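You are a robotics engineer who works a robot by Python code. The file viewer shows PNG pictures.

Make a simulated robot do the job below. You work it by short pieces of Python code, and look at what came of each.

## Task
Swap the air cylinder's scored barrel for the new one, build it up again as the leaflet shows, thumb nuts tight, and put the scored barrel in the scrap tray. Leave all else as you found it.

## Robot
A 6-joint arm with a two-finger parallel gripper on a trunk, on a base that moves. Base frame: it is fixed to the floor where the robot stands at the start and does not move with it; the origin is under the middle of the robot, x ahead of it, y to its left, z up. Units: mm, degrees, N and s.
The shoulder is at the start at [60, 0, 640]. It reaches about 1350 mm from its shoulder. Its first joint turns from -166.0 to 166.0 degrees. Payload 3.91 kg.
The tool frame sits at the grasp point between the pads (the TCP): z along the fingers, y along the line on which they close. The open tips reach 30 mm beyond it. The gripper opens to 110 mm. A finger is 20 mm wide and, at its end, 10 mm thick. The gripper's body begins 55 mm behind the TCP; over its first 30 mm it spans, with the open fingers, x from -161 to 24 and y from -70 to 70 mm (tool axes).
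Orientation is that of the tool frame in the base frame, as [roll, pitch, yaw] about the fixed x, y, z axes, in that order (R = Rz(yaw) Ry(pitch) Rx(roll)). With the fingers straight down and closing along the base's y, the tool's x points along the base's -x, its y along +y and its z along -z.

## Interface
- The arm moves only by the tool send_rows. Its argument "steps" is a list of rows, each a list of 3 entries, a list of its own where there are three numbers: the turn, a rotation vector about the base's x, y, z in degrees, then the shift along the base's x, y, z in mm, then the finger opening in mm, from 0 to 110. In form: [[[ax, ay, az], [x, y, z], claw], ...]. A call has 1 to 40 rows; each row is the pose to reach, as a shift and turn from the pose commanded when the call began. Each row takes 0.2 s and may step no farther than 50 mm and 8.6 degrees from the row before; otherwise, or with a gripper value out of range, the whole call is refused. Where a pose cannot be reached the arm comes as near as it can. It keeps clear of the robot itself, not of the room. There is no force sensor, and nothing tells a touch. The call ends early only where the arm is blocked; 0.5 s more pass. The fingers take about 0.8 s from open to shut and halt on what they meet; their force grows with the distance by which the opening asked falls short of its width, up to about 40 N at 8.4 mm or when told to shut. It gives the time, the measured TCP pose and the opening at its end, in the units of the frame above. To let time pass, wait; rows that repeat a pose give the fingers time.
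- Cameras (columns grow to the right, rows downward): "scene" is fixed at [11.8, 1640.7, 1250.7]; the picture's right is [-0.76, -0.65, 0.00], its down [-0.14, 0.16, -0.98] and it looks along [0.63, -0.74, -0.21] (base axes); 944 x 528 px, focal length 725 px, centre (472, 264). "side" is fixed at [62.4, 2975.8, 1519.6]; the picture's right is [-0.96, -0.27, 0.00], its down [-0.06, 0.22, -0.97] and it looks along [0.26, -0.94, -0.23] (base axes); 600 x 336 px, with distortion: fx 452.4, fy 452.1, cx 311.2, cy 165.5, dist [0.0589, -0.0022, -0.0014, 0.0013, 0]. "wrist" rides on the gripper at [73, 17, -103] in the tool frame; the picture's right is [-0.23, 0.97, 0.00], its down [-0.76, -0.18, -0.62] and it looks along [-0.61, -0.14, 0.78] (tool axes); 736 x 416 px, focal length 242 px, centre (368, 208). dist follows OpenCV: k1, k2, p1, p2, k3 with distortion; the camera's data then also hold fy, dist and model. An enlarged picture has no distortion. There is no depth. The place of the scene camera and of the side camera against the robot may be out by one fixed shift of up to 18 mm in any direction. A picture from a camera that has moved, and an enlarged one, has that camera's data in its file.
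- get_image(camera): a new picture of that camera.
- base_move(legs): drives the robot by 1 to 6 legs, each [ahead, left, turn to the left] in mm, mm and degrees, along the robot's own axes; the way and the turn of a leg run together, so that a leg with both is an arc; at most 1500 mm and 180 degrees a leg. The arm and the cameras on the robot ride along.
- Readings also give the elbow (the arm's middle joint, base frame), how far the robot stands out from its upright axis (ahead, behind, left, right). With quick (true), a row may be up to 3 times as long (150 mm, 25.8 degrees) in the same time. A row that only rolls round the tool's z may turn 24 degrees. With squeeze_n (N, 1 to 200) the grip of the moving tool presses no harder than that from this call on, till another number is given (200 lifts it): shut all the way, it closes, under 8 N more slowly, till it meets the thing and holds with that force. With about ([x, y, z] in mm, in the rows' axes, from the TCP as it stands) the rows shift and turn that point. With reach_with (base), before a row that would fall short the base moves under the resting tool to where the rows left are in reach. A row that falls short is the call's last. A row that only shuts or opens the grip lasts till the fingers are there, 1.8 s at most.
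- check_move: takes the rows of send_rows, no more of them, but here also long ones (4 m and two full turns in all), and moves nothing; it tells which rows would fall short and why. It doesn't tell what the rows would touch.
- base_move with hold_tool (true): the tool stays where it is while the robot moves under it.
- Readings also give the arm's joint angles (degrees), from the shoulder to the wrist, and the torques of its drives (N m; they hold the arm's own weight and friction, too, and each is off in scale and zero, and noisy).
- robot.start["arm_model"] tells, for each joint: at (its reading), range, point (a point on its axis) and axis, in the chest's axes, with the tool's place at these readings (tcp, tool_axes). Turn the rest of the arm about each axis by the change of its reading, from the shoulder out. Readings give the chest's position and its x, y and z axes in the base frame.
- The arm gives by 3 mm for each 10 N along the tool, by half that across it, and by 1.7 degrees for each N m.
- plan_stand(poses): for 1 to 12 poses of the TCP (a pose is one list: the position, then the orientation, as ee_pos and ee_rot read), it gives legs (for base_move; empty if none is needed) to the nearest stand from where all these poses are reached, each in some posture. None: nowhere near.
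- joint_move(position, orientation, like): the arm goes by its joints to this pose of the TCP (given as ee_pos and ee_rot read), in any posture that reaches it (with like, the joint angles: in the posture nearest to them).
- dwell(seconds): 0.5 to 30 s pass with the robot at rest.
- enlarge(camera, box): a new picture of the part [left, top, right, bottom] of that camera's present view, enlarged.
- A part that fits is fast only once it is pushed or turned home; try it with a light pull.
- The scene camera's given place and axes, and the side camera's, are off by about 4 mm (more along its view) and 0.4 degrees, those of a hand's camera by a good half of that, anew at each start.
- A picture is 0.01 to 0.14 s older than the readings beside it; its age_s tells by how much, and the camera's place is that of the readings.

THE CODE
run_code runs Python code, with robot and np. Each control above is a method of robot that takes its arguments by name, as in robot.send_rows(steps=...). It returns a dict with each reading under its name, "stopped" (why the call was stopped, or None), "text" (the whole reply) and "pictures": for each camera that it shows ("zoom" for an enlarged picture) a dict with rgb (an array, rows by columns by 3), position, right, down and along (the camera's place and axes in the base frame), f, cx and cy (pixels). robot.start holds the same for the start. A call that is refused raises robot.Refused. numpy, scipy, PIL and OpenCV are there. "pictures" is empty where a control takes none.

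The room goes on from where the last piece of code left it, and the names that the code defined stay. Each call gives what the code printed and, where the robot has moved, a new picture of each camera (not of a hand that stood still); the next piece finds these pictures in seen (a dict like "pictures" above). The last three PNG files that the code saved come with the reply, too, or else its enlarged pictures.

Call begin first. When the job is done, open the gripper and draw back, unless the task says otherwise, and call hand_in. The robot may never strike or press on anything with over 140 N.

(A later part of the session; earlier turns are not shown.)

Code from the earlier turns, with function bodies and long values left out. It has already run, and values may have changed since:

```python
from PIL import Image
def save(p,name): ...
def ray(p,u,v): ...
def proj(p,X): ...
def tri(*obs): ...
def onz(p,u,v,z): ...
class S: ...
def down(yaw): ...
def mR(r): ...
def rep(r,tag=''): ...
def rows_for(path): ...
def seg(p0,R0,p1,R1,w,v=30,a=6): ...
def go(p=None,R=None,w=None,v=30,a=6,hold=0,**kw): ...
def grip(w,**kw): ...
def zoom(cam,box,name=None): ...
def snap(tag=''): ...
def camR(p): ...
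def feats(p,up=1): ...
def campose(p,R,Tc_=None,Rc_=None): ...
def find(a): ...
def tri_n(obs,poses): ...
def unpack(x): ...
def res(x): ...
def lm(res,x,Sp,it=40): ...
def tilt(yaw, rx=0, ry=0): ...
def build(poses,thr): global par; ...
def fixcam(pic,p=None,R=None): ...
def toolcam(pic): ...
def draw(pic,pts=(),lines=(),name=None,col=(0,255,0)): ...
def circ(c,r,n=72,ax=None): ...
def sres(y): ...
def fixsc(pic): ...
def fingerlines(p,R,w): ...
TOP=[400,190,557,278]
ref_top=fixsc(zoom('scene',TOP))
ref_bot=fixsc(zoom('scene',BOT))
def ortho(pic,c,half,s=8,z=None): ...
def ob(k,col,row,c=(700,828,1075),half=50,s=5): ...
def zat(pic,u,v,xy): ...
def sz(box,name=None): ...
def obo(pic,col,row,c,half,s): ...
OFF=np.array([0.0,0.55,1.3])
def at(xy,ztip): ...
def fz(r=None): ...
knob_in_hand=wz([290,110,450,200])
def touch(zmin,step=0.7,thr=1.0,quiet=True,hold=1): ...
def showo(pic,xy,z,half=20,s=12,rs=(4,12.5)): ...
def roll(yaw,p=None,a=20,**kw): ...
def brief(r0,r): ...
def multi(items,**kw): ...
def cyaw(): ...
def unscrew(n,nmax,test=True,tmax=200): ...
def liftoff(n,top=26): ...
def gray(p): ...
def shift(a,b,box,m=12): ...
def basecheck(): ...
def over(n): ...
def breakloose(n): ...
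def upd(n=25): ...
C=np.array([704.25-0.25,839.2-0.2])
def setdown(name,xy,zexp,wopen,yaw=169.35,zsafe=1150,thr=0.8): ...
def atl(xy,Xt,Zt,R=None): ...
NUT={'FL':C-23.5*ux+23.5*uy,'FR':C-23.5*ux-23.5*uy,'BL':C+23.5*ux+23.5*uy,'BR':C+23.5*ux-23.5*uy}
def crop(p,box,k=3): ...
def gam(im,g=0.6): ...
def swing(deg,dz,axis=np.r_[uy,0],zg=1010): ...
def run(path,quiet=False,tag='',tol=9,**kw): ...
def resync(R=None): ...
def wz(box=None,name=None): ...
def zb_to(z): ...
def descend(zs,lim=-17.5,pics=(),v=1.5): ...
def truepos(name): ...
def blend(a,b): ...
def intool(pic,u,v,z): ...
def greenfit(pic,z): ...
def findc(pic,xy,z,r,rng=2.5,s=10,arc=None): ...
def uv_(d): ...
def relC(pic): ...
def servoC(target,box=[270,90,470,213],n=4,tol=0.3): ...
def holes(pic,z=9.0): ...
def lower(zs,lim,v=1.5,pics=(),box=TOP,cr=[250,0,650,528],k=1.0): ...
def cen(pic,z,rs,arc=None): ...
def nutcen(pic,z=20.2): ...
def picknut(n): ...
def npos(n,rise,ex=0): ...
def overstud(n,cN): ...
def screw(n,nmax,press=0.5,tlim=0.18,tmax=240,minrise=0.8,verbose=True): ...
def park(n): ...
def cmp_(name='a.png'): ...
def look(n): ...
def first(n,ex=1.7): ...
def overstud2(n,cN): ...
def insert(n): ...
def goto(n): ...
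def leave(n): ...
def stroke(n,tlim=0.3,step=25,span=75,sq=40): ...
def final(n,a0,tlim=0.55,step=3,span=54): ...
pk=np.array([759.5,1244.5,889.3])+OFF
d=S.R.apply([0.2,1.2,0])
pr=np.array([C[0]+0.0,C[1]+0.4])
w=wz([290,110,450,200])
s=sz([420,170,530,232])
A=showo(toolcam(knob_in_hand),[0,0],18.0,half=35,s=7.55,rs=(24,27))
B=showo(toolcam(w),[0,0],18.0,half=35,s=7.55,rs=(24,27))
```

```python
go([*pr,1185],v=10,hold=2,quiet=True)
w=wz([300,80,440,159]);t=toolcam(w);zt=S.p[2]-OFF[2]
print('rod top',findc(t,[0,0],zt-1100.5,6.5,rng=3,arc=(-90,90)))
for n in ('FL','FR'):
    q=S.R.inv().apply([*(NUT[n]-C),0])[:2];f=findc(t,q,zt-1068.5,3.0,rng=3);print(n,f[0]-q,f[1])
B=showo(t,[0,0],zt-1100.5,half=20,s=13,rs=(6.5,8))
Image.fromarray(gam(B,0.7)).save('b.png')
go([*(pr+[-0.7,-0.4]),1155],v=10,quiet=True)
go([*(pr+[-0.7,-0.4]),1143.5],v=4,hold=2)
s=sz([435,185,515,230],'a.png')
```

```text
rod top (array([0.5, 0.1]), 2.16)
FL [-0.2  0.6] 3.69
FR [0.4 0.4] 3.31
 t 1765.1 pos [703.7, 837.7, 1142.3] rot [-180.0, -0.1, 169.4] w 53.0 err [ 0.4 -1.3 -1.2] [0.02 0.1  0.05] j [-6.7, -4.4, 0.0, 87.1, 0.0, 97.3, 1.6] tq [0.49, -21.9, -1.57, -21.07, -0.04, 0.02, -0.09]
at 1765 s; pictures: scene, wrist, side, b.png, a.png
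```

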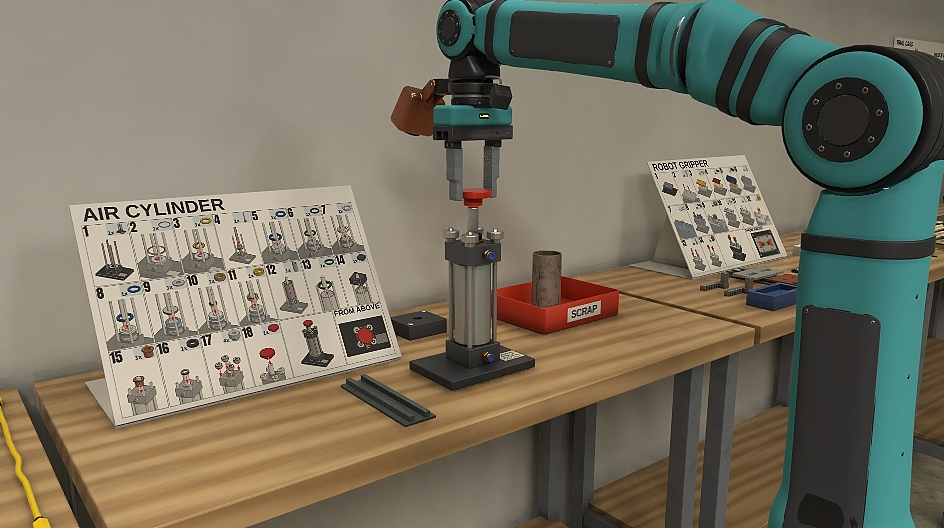

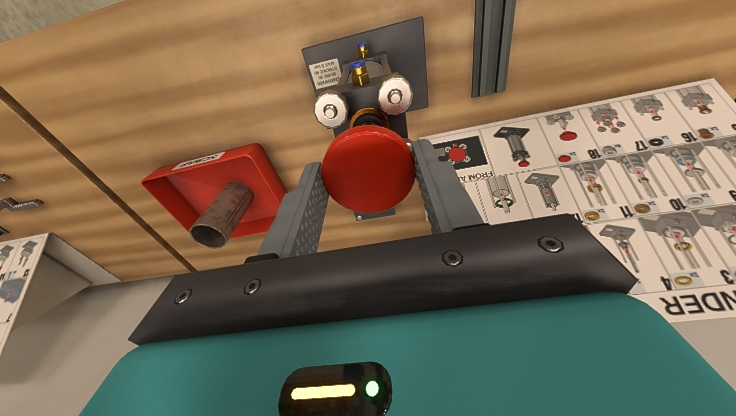

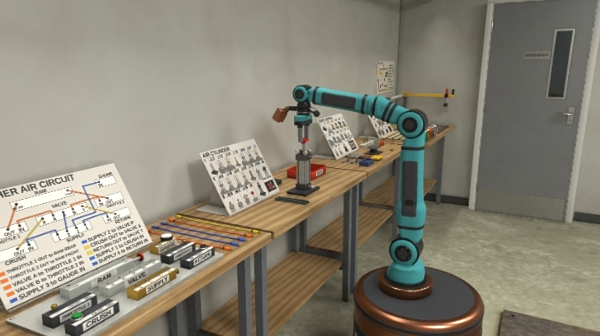

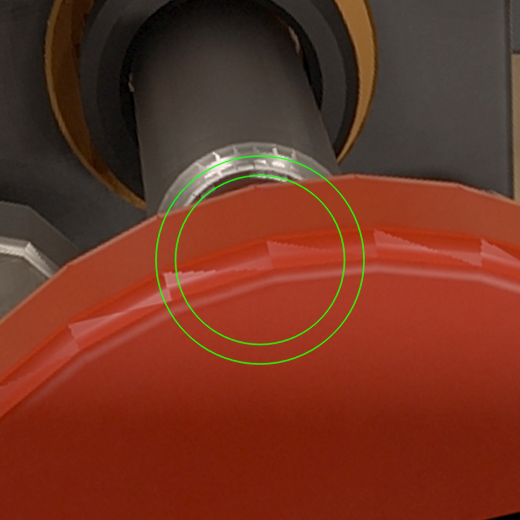

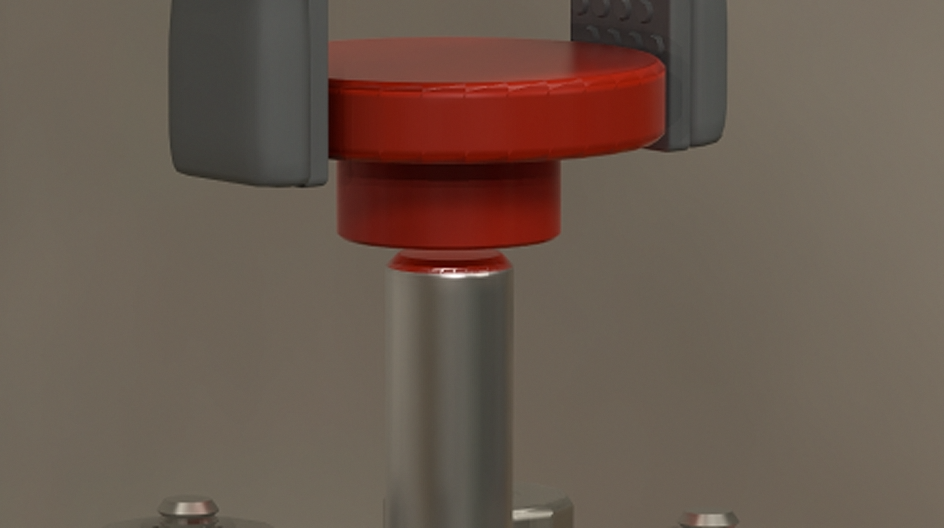

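```python
go(S.p+[-0.3,0.4,0],quiet=True)
ok=lower([1142,1141,1140,1139,1138,1137,1135.5,1134,1132.5,1131,1130,1129],-17.5,pics=(1138,1129));print(ok)
```

```text
(1142, [705.0, 838.5, 1141.3], -20.76, 53.0, [-0.11, -0.11, -0.08])
(1141, [704.9, 838.5, 1141.2], -20.67, 53.0, [-0.14, -0.11, -0.13])
(1140, [702.9, 839.5, 1139.5], -20.68, 53.0, [-0.1, -0.08, -0.11])
(1139, [703.1, 839.0, 1138.0], -20.63, 53.0, [-0.14, -0.09, -0.06])
(1138, [703.0, 839.0, 1137.9], -20.36, 53.0, [-0.1, -0.16, -0.16])
(1137, [702.0, 839.4, 1136.8], -20.72, 53.0, [-0.18, -0.13, -0.07])
(1135.5, [703.5, 838.6, 1135.0], -20.68, 53.0, [-0.12, -0.1, -0.11])
(1134, [702.7, 838.8, 1133.2], -20.73, 53.0, [-0.08, -0.14, -0.11])
(1132.5, [702.2, 839.5, 1132.1], -21.23, 53.0, [-0.16, -0.09, -0.11])
(1131, [703.7, 838.9, 1131.8], -20.8, 53.0, [-0.11, -0.1, -0.1])
(1130, [703.7, 838.8, 1131.7], -20.67, 53.0, [-0.08, -0.09, -0.12])
(1129, [703.2, 839.2, 1128.1], -20.65, 53.0, [0.0, -0.06, -0.11])
True
at 1771 s; pictures: scene, wrist, side, a.png
```

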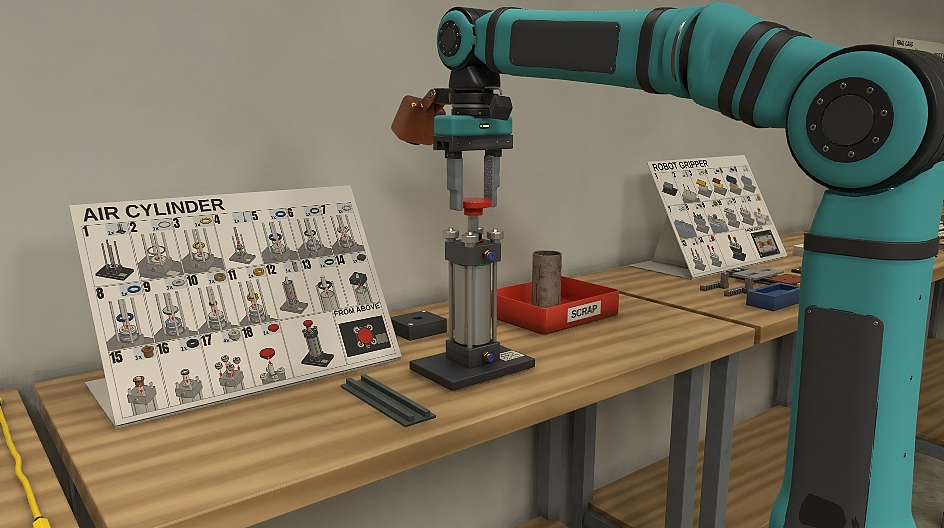

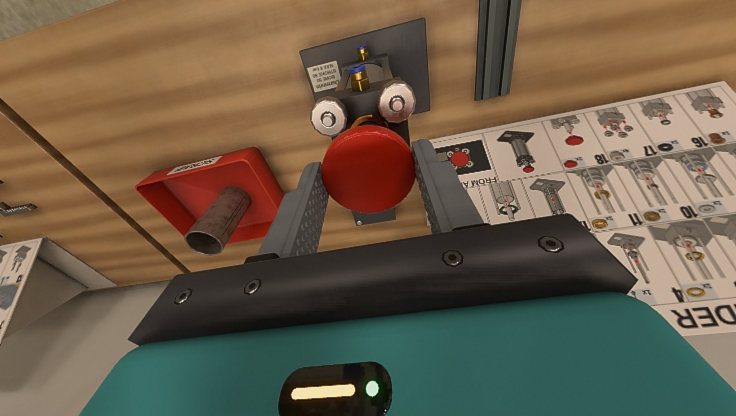

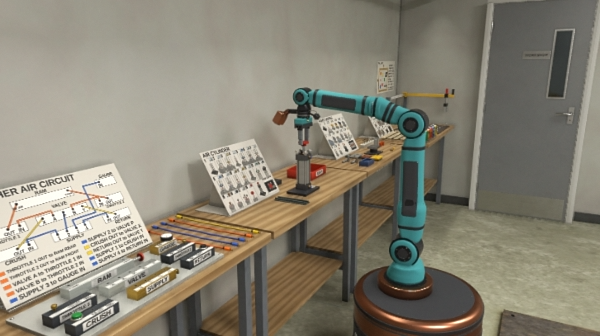

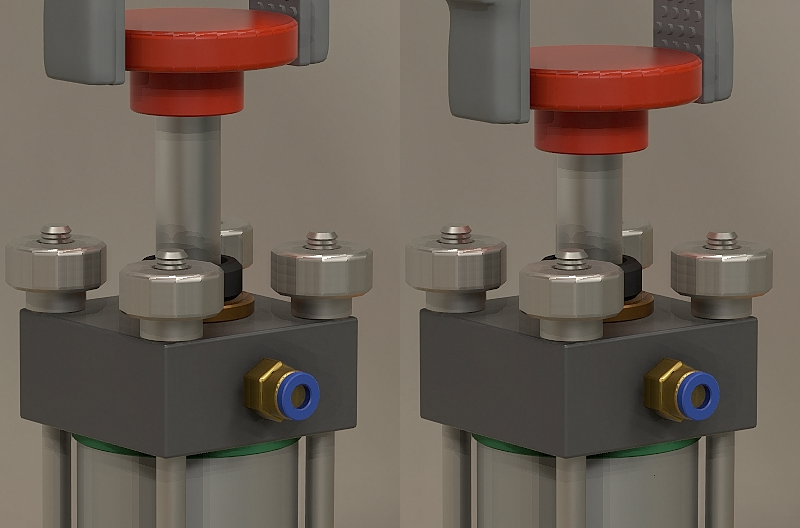

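```python
ok=lower([1128.3,1127.6,1126.9,1126.2,1125.5,1124.8,1124,1123,1122],-11.5,pics=(1127.6,1125.5));print(ok)
s=sz(TOP)
Image.fromarray(gam(np.hstack([crop(x,[250,20,650,400],1.4) for x in (ref_top,s)]),0.75)).save('b.png')
```

```text
(1128.3, [703.8, 838.8, 1128.4], -20.2, 53.0, [-0.09, -0.09, -0.11])
(1127.6, [703.3, 838.8, 1128.4], -19.1, 53.0, [-0.04, -0.08, -0.09])
(1126.9, [702.1, 838.4, 1127.9], -19.38, 53.0, [-0.19, 0.02, -0.1])
(1126.2, [702.2, 838.6, 1127.9], -16.9, 53.0, [-0.25, 0.09, -0.13])
(1125.5, [702.5, 838.6, 1128.0], -15.95, 53.0, [-0.11, -0.08, -0.12])
(1124.8, [702.0, 838.6, 1128.0], -15.09, 53.0, [-0.2, -0.07, -0.12])
(1124, [702.2, 838.9, 1128.0], -14.97, 53.0, [-0.15, -0.08, -0.07])
(1123, [702.2, 838.8, 1128.0], -13.57, 53.0, [-0.17, -0.17, -0.09])
(1122, [701.6, 838.6, 1127.9], -11.25, 53.0, [-0.27, -0.04, -0.06])
False
at 1775 s; pictures: scene, wrist, side, a.png, b.png
```

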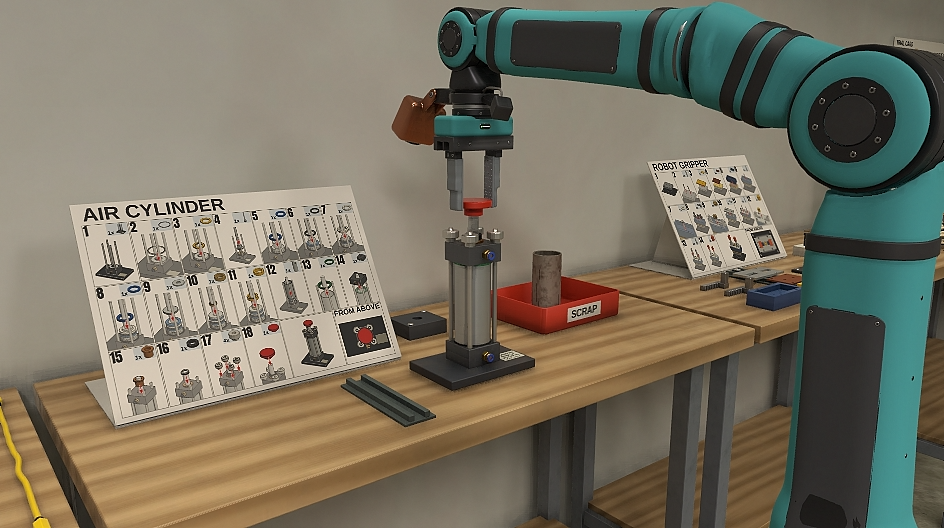

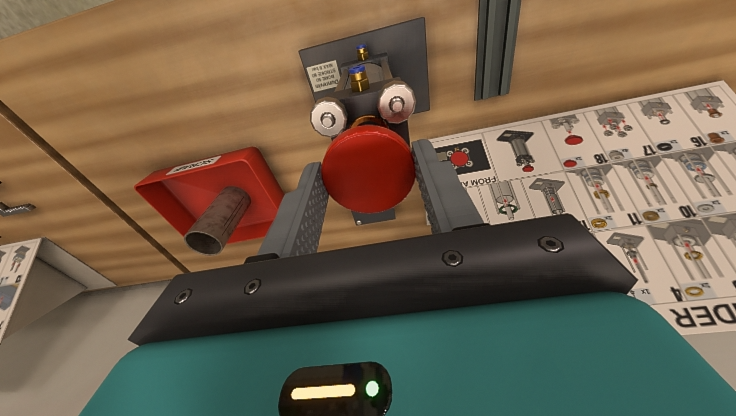

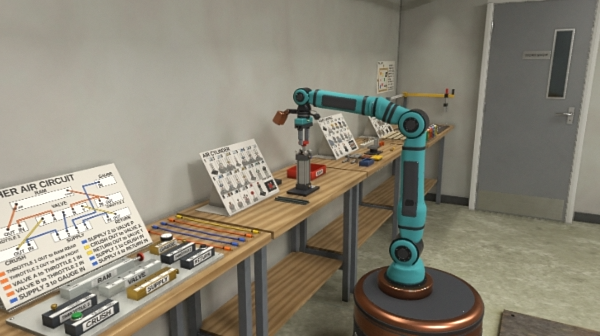

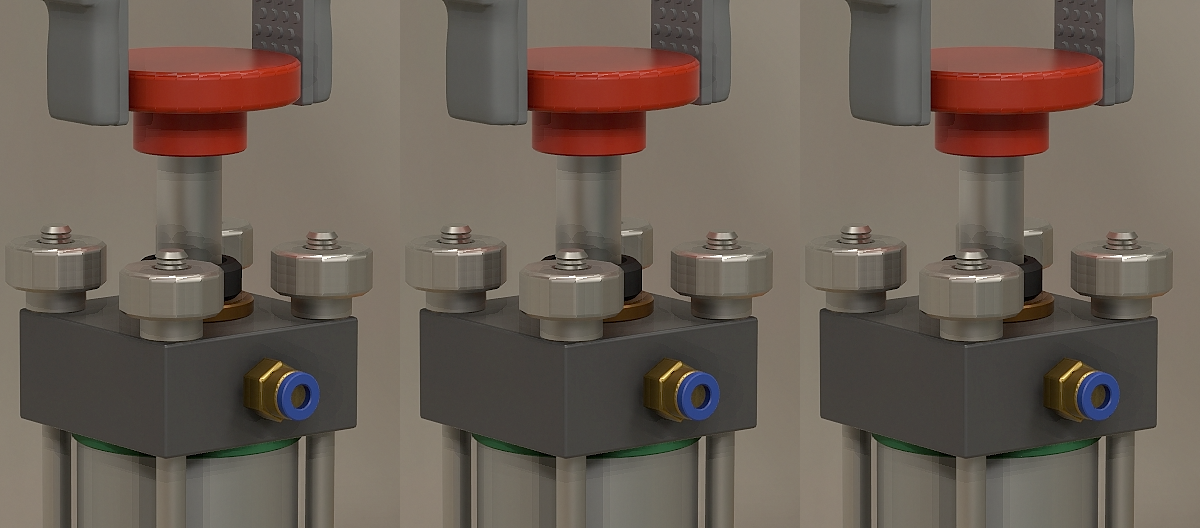

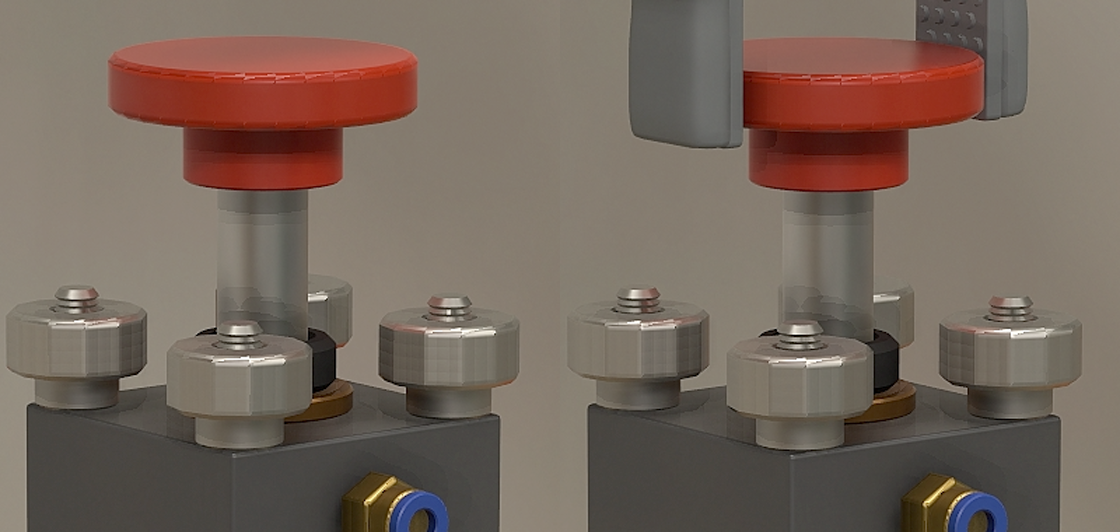

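```python
out=[]
for z in (1125,1128,1130,1132,1134,1137,1140,1144):
    r=go([S.p[0],S.p[1],z],v=2,quiet=True);out.append((z,r['ee_pos'],r['joint torques'][3:]))
    if fz(r)<-27: break
print(*out,sep='\n')
s=sz([420,180,530,242],'a.png')
```

```text
(1125, [701.8, 838.6, 1128.0], [-14.71, -0.18, 0.12, -0.14])
(1128, [702.5, 840.0, 1128.6], [-18.42, -0.09, -0.1, -0.13])
(1130, [703.8, 839.6, 1129.5], [-21.28, -0.21, 0.01, -0.06])
(1132, [703.3, 838.2, 1129.5], [-23.26, -0.3, 0.03, -0.07])
(1134, [702.7, 839.8, 1132.7], [-23.75, -0.19, 0.09, -0.09])
(1137, [703.7, 839.3, 1135.4], [-23.84, -0.28, -0.13, -0.14])
(1140, [703.0, 838.7, 1138.1], [-23.72, -0.2, 0.0, -0.1])
(1144, [703.9, 839.7, 1142.4], [-23.62, -0.14, 0.01, -0.08])
at 1780 s; pictures: scene, wrist, side, a.png
```

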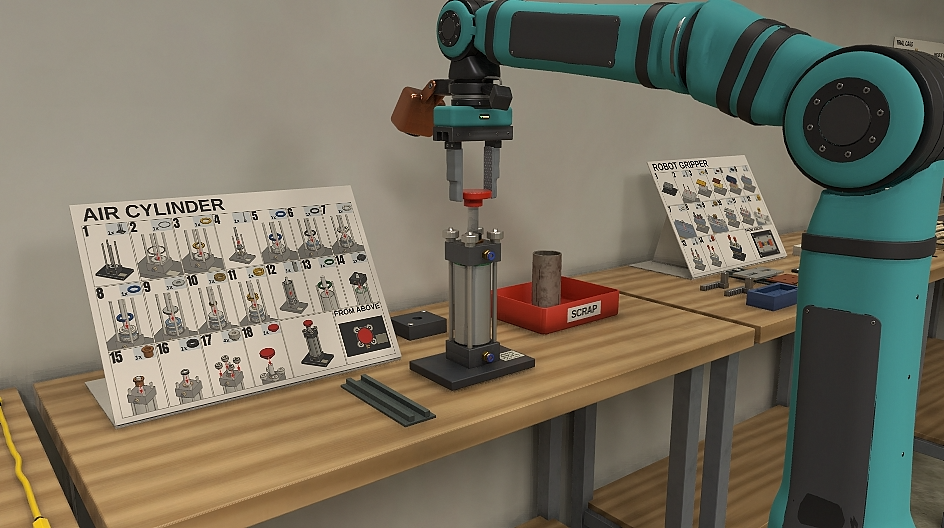

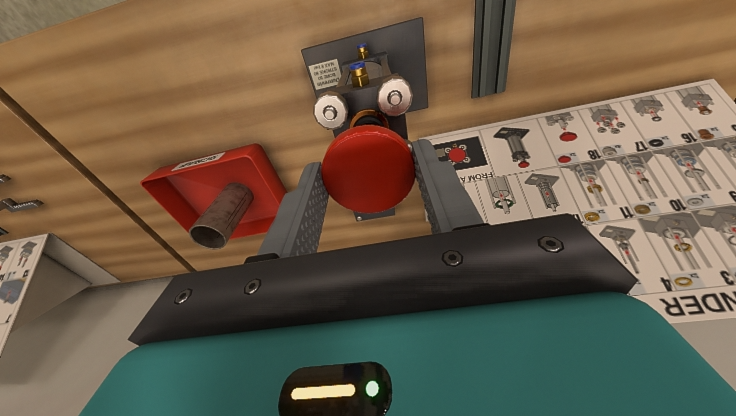

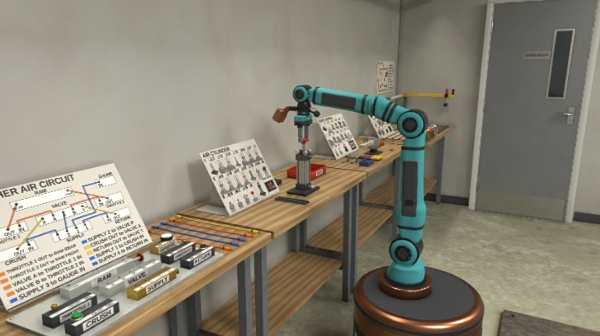

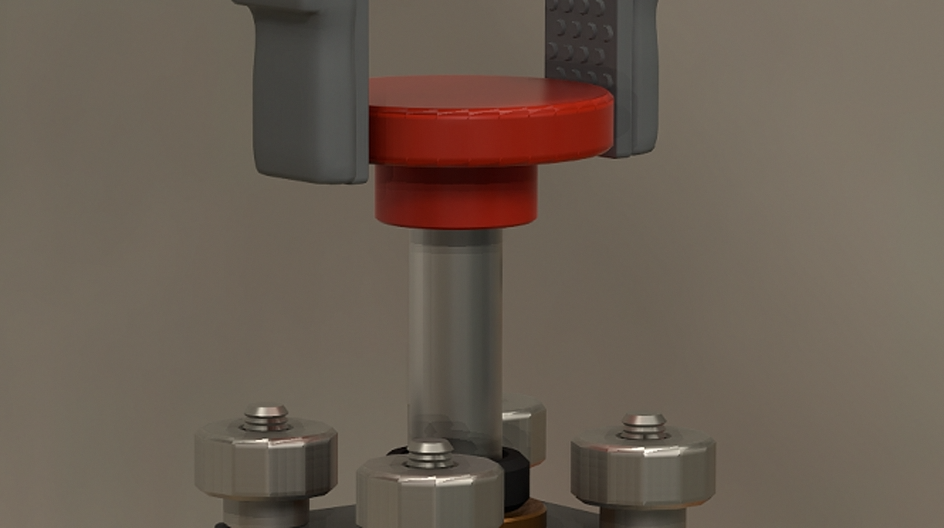

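```python
ok=lower([1138,1133,1130,1128.5,1127.3,1126],-16,v=2);
go([S.p[0],S.p[1],1128.4],v=1.5,quiet=True,hold=1)
grip(78,quiet=True)
go(S.p+[0,0,20],v=8,quiet=True)
go([S.p[0],S.p[1],1200],v=20)
s=sz(TOP);b=basecheck()
Image.fromarray(gam(np.hstack([crop(x,[250,20,650,500],1.3) for x in (ref_top,s)]),0.75)).save('a.png')
Image.fromarray(gam(np.vstack([crop(x,[60,100,880,500],1.2) for x in (ref_bot,b)]),0.75)).save('b.png')
```

```text
(1138, [702.0, 838.4, 1136.1], -23.46, 53.0, [-0.05, -0.07, -0.11])
(1133, [702.8, 838.7, 1132.9], -23.77, 53.0, [-0.18, 0.05, -0.07])
(1130, [703.9, 839.3, 1129.1], -23.81, 53.0, [-0.18, 0.0, -0.08])
(1128.5, [703.8, 839.3, 1129.1], -22.43, 53.0, [-0.11, -0.05, -0.12])
(1127.3, [703.6, 839.3, 1129.0], -20.75, 53.0, [-0.05, -0.04, -0.11])
(1126, [703.7, 839.2, 1129.3], -18.49, 53.0, [-0.2, 0.09, -0.09])
 t 1787.4 pos [703.6, 839.6, 1199.3] rot [180.0, 0.1, 169.5] w 77.6 err [ 0.6  0.2 -0.7] [-0.02 -0.1   0.15] j [-6.7, -3.0, 0.0, 79.6, 0.1, 103.4, 1.6] tq [0.93, -21.77, -1.57, -20.02, -0.12, 0.01, -0.14] 
base shift px [(1.0, -0.97, 1.0), (-0.79, -0.8, 0.98), (0.99, 0.01, 1.0), (1.11, -0.05, 0.98), (0.06, -0.06, 0.97)]
at 1787 s; pictures: scene, wrist, side, a.png, b.png
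```

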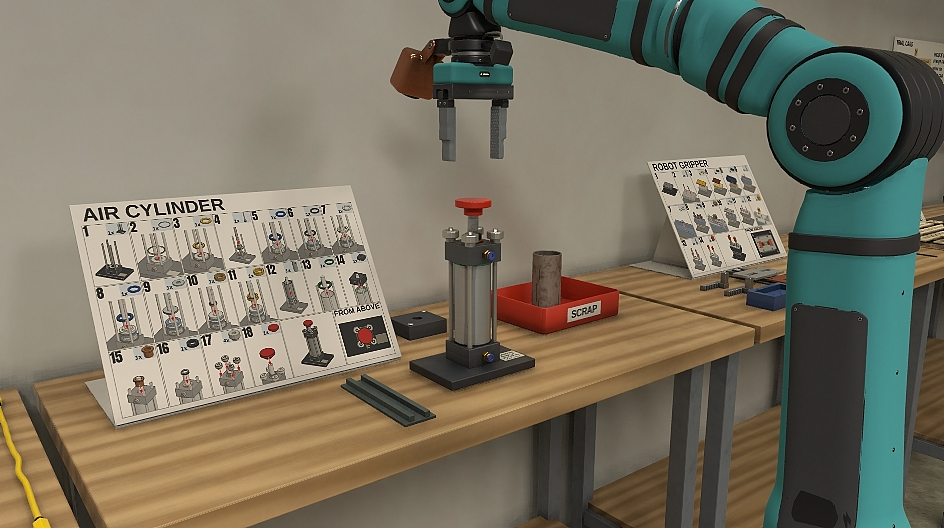

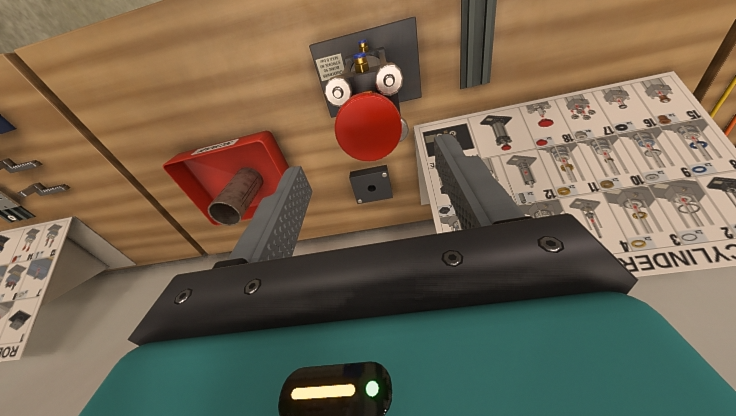

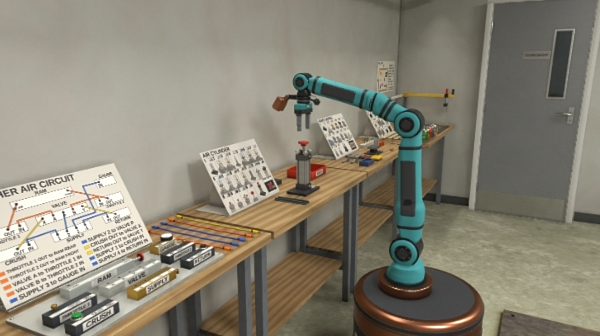

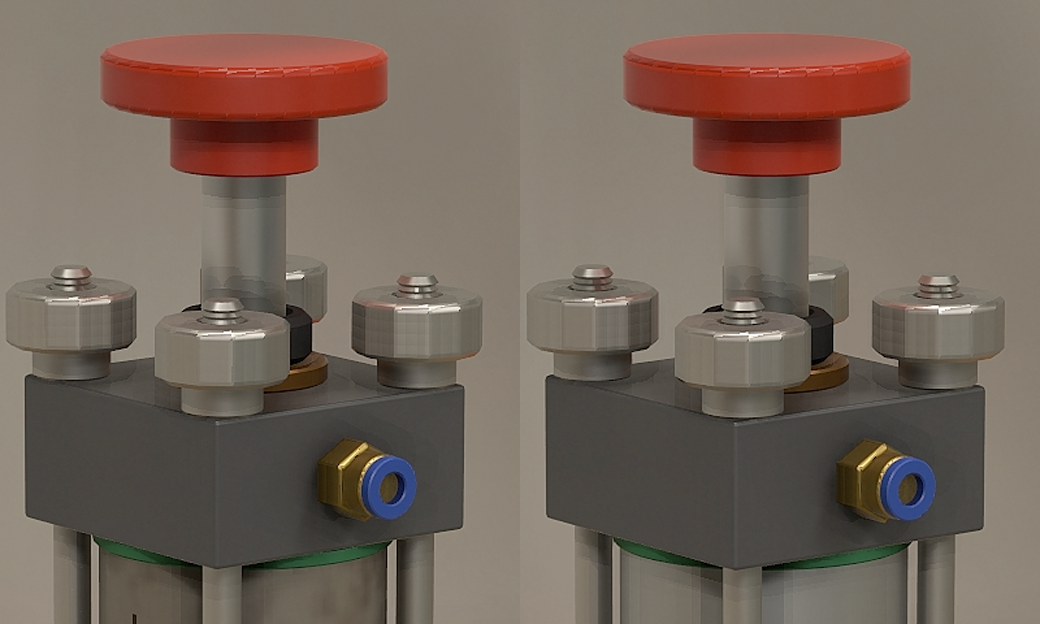

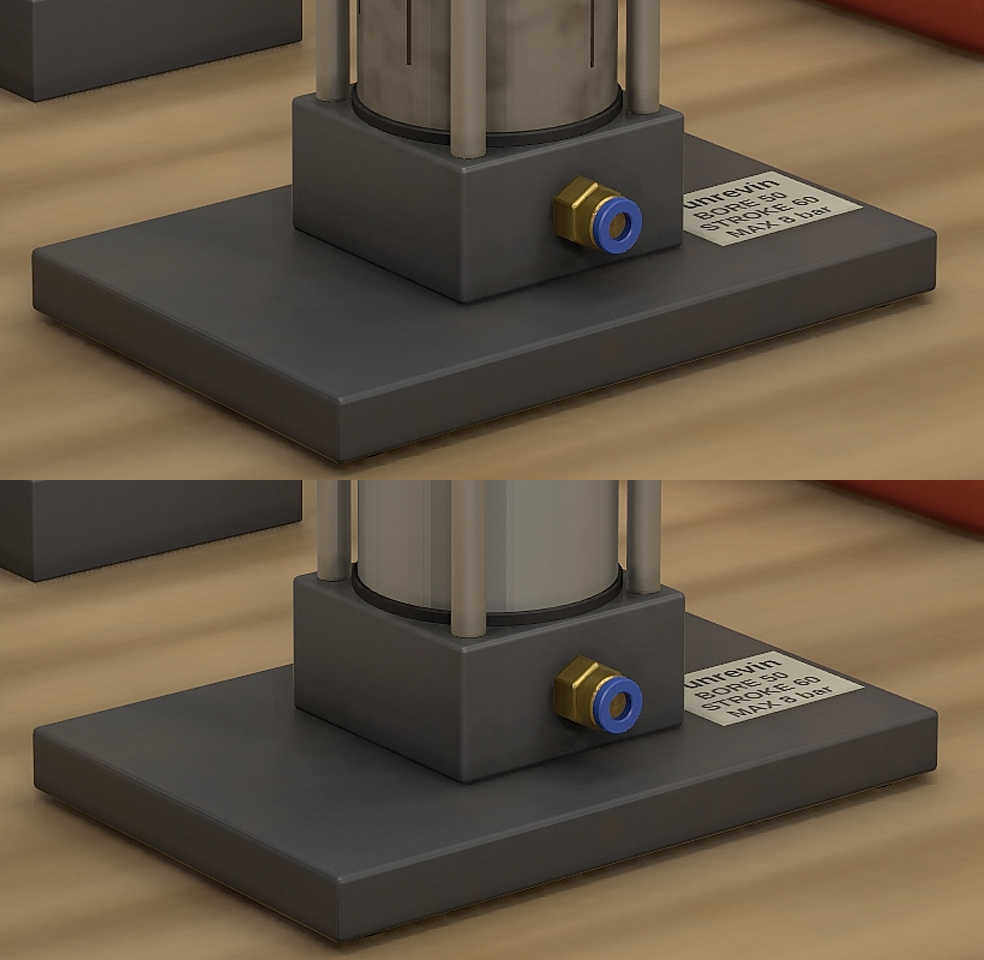

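```python
go([560,870,1190],v=30,quiet=True)
for p,R,r in S.log:
    if 755<r['time']<950 and np.linalg.norm(p[:2]-C)<4 and p[2]<1095: print(r['time'],p.round(1)[2],r['ee_pos'][2],r['width'],r['joint torques'][3])
now=robot.get_image(camera='scene')['pictures']['scene']
st=robot.start['pictures']['scene']
Image.fromarray(np.vstack([st['rgb'],now['rgb']])).save('a.png')
z=robot.enlarge(camera='scene',box=[60,180,420,430])['pictures']['zoom'];Image.fromarray(z['rgb']).save('b.png')
z=robot.enlarge(camera='scene',box=[480,240,650,340])['pictures']['zoom'];Image.fromarray(z['rgb']).save('c.png')
```

```text
835.7 1094.3 1095.4 56.6 -19.67
838.8 1094.7 1094.8 56.6 -20.71
839.4 1093.3 1093.2 56.6 -20.88
839.9 1091.8 1091.8 56.6 -20.74
840.6 1089.3 1088.9 56.6 -20.68
841.5 1085.3 1085.6 56.6 -20.88
843.0 1074.3 1074.4 56.6 -20.28
844.4 1064.3 1063.0 56.6 -20.75
845.3 1058.3 1058.4 56.6 -20.63
846.3 1055.3 1055.1 56.6 -20.75
847.1 1053.3 1052.6 56.6 -20.88
847.6 1051.8 1052.6 56.6 -20.18
848.4 1050.3 1050.8 56.6 -20.96
848.8 1049.3 1049.4 56.6 -21.31
849.4 1048.3 1048.4 56.6 -20.59
849.9 1047.6 1047.2 56.6 -20.1
850.1 1046.9 1047.1 56.6 -20.27
850.7 1046.9 1046.3 67.7 -20.87
852.0 1066.9 1067.0 67.7 -21.34
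874.4 1090.0 1091.0 59.2 -21.79
875.3 1080.0 1080.1 59.2 -21.99
876.0 1072.0 1071.3 59.2 -22.14
876.8 1068.0 1067.5 59.2 -21.63
877.4 1066.0 1065.8 59.2 -21.41
878.0 1064.0 1063.3 59.2 -21.2
878.9 1062.0 1061.9 59.2 -22.37
879.5 1060.5 1061.4 59.2 -21.72
880.1 1059.5 1059.0 59.2 -21.61
880.4 1058.7 1059.0 59.2 -21.21
880.8 1058.0 1058.9 59.2 -20.05
881.3 1057.3 1058.9 59.2 -18.23
881.7 1058.6 1059.0 59.2 -20.19
882.3 1058.6 1058.5 72.6 -21.03
883.6 1083.6 1082.5 72.6 -21.05
909.0 1094.0 1094.7 31.1 -20.86
909.8 1088.0 1088.6 31.1 -21.01
911.3 1083.0 1083.5 31.1 -21.1
911.9 1081.0 1082.0 31.1 -21.04
912.4 1080.0 1080.0 31.1 -20.75
912.7 1079.2 1079.9 31.1 -20.9
913.2 1078.5 1079.7 31.1 -19.02
913.5 1079.8 1079.7 31.1 -20.53
914.4 1079.8 1079.8 42.1 -20.94
939.5 1090.0 1090.3 25.5 -20.65
940.4 1086.5 1087.3 25.5 -20.54
940.9 1085.0 1085.3 25.5 -20.61
941.3 1084.2 1084.1 25.5 -21.22
941.7 1083.5 1082.8 25.5 -19.92
942.0 1082.8 1082.8 25.5 -20.29
942.3 1082.1 1082.8 25.5 -19.57
942.6 1083.1 1082.8 25.5 -19.53
943.2 1083.1 1081.7 38.2 -20.85
at 1789 s; pictures: scene, wrist, side, a.png, b.png, c.png
```

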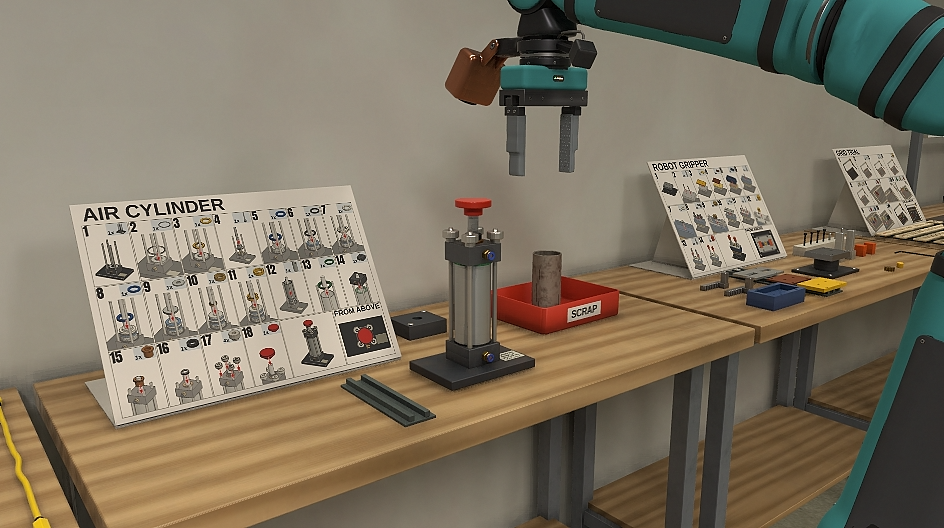

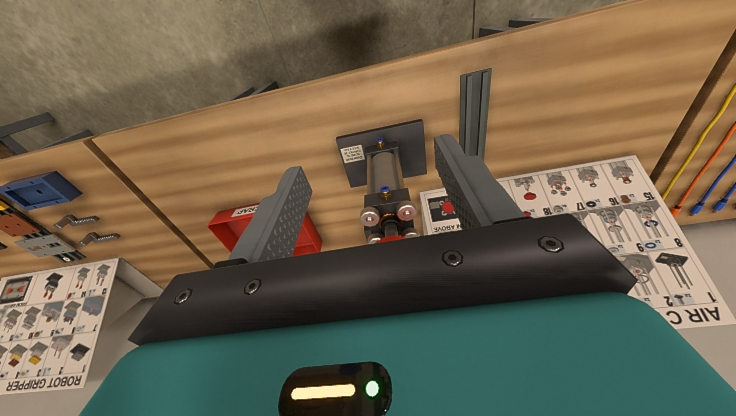

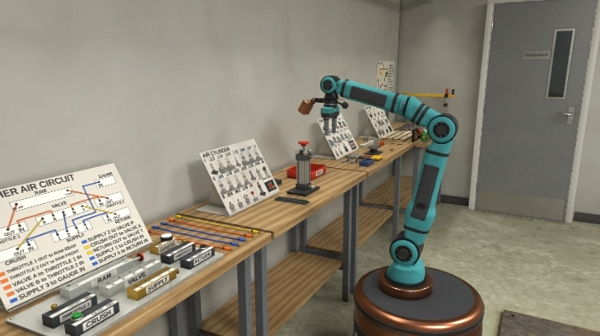

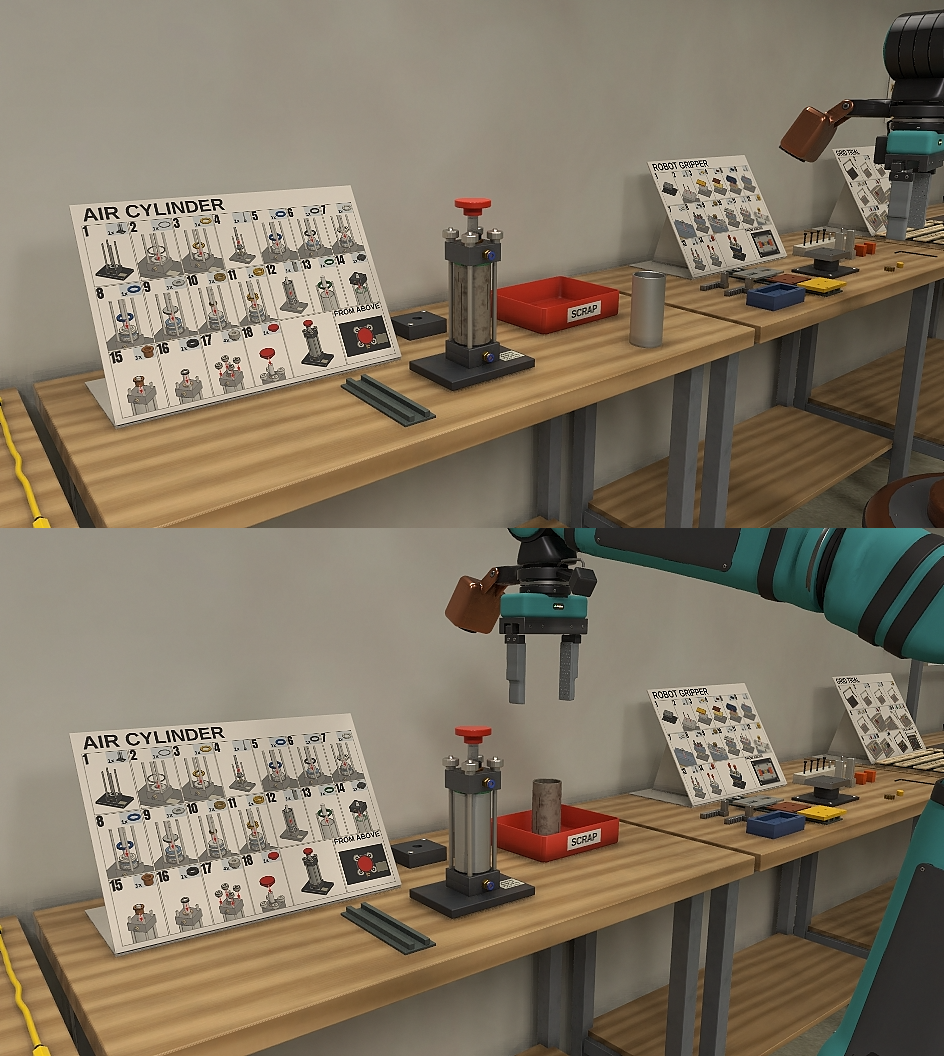

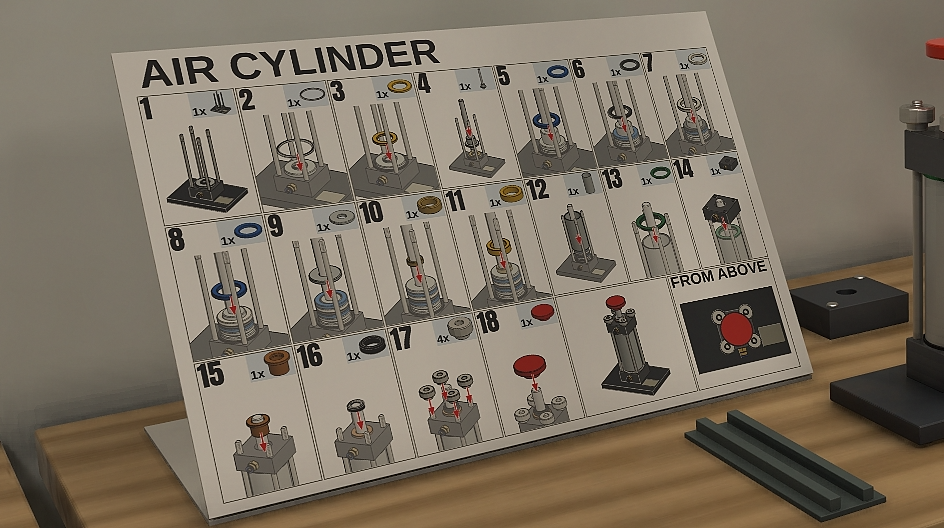

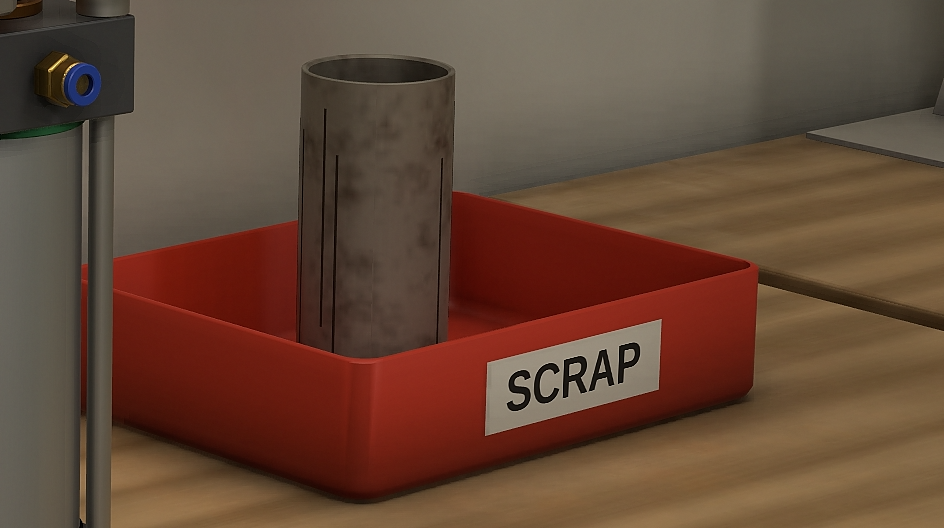

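Request:
hand_in()

```text
Handed in.
```

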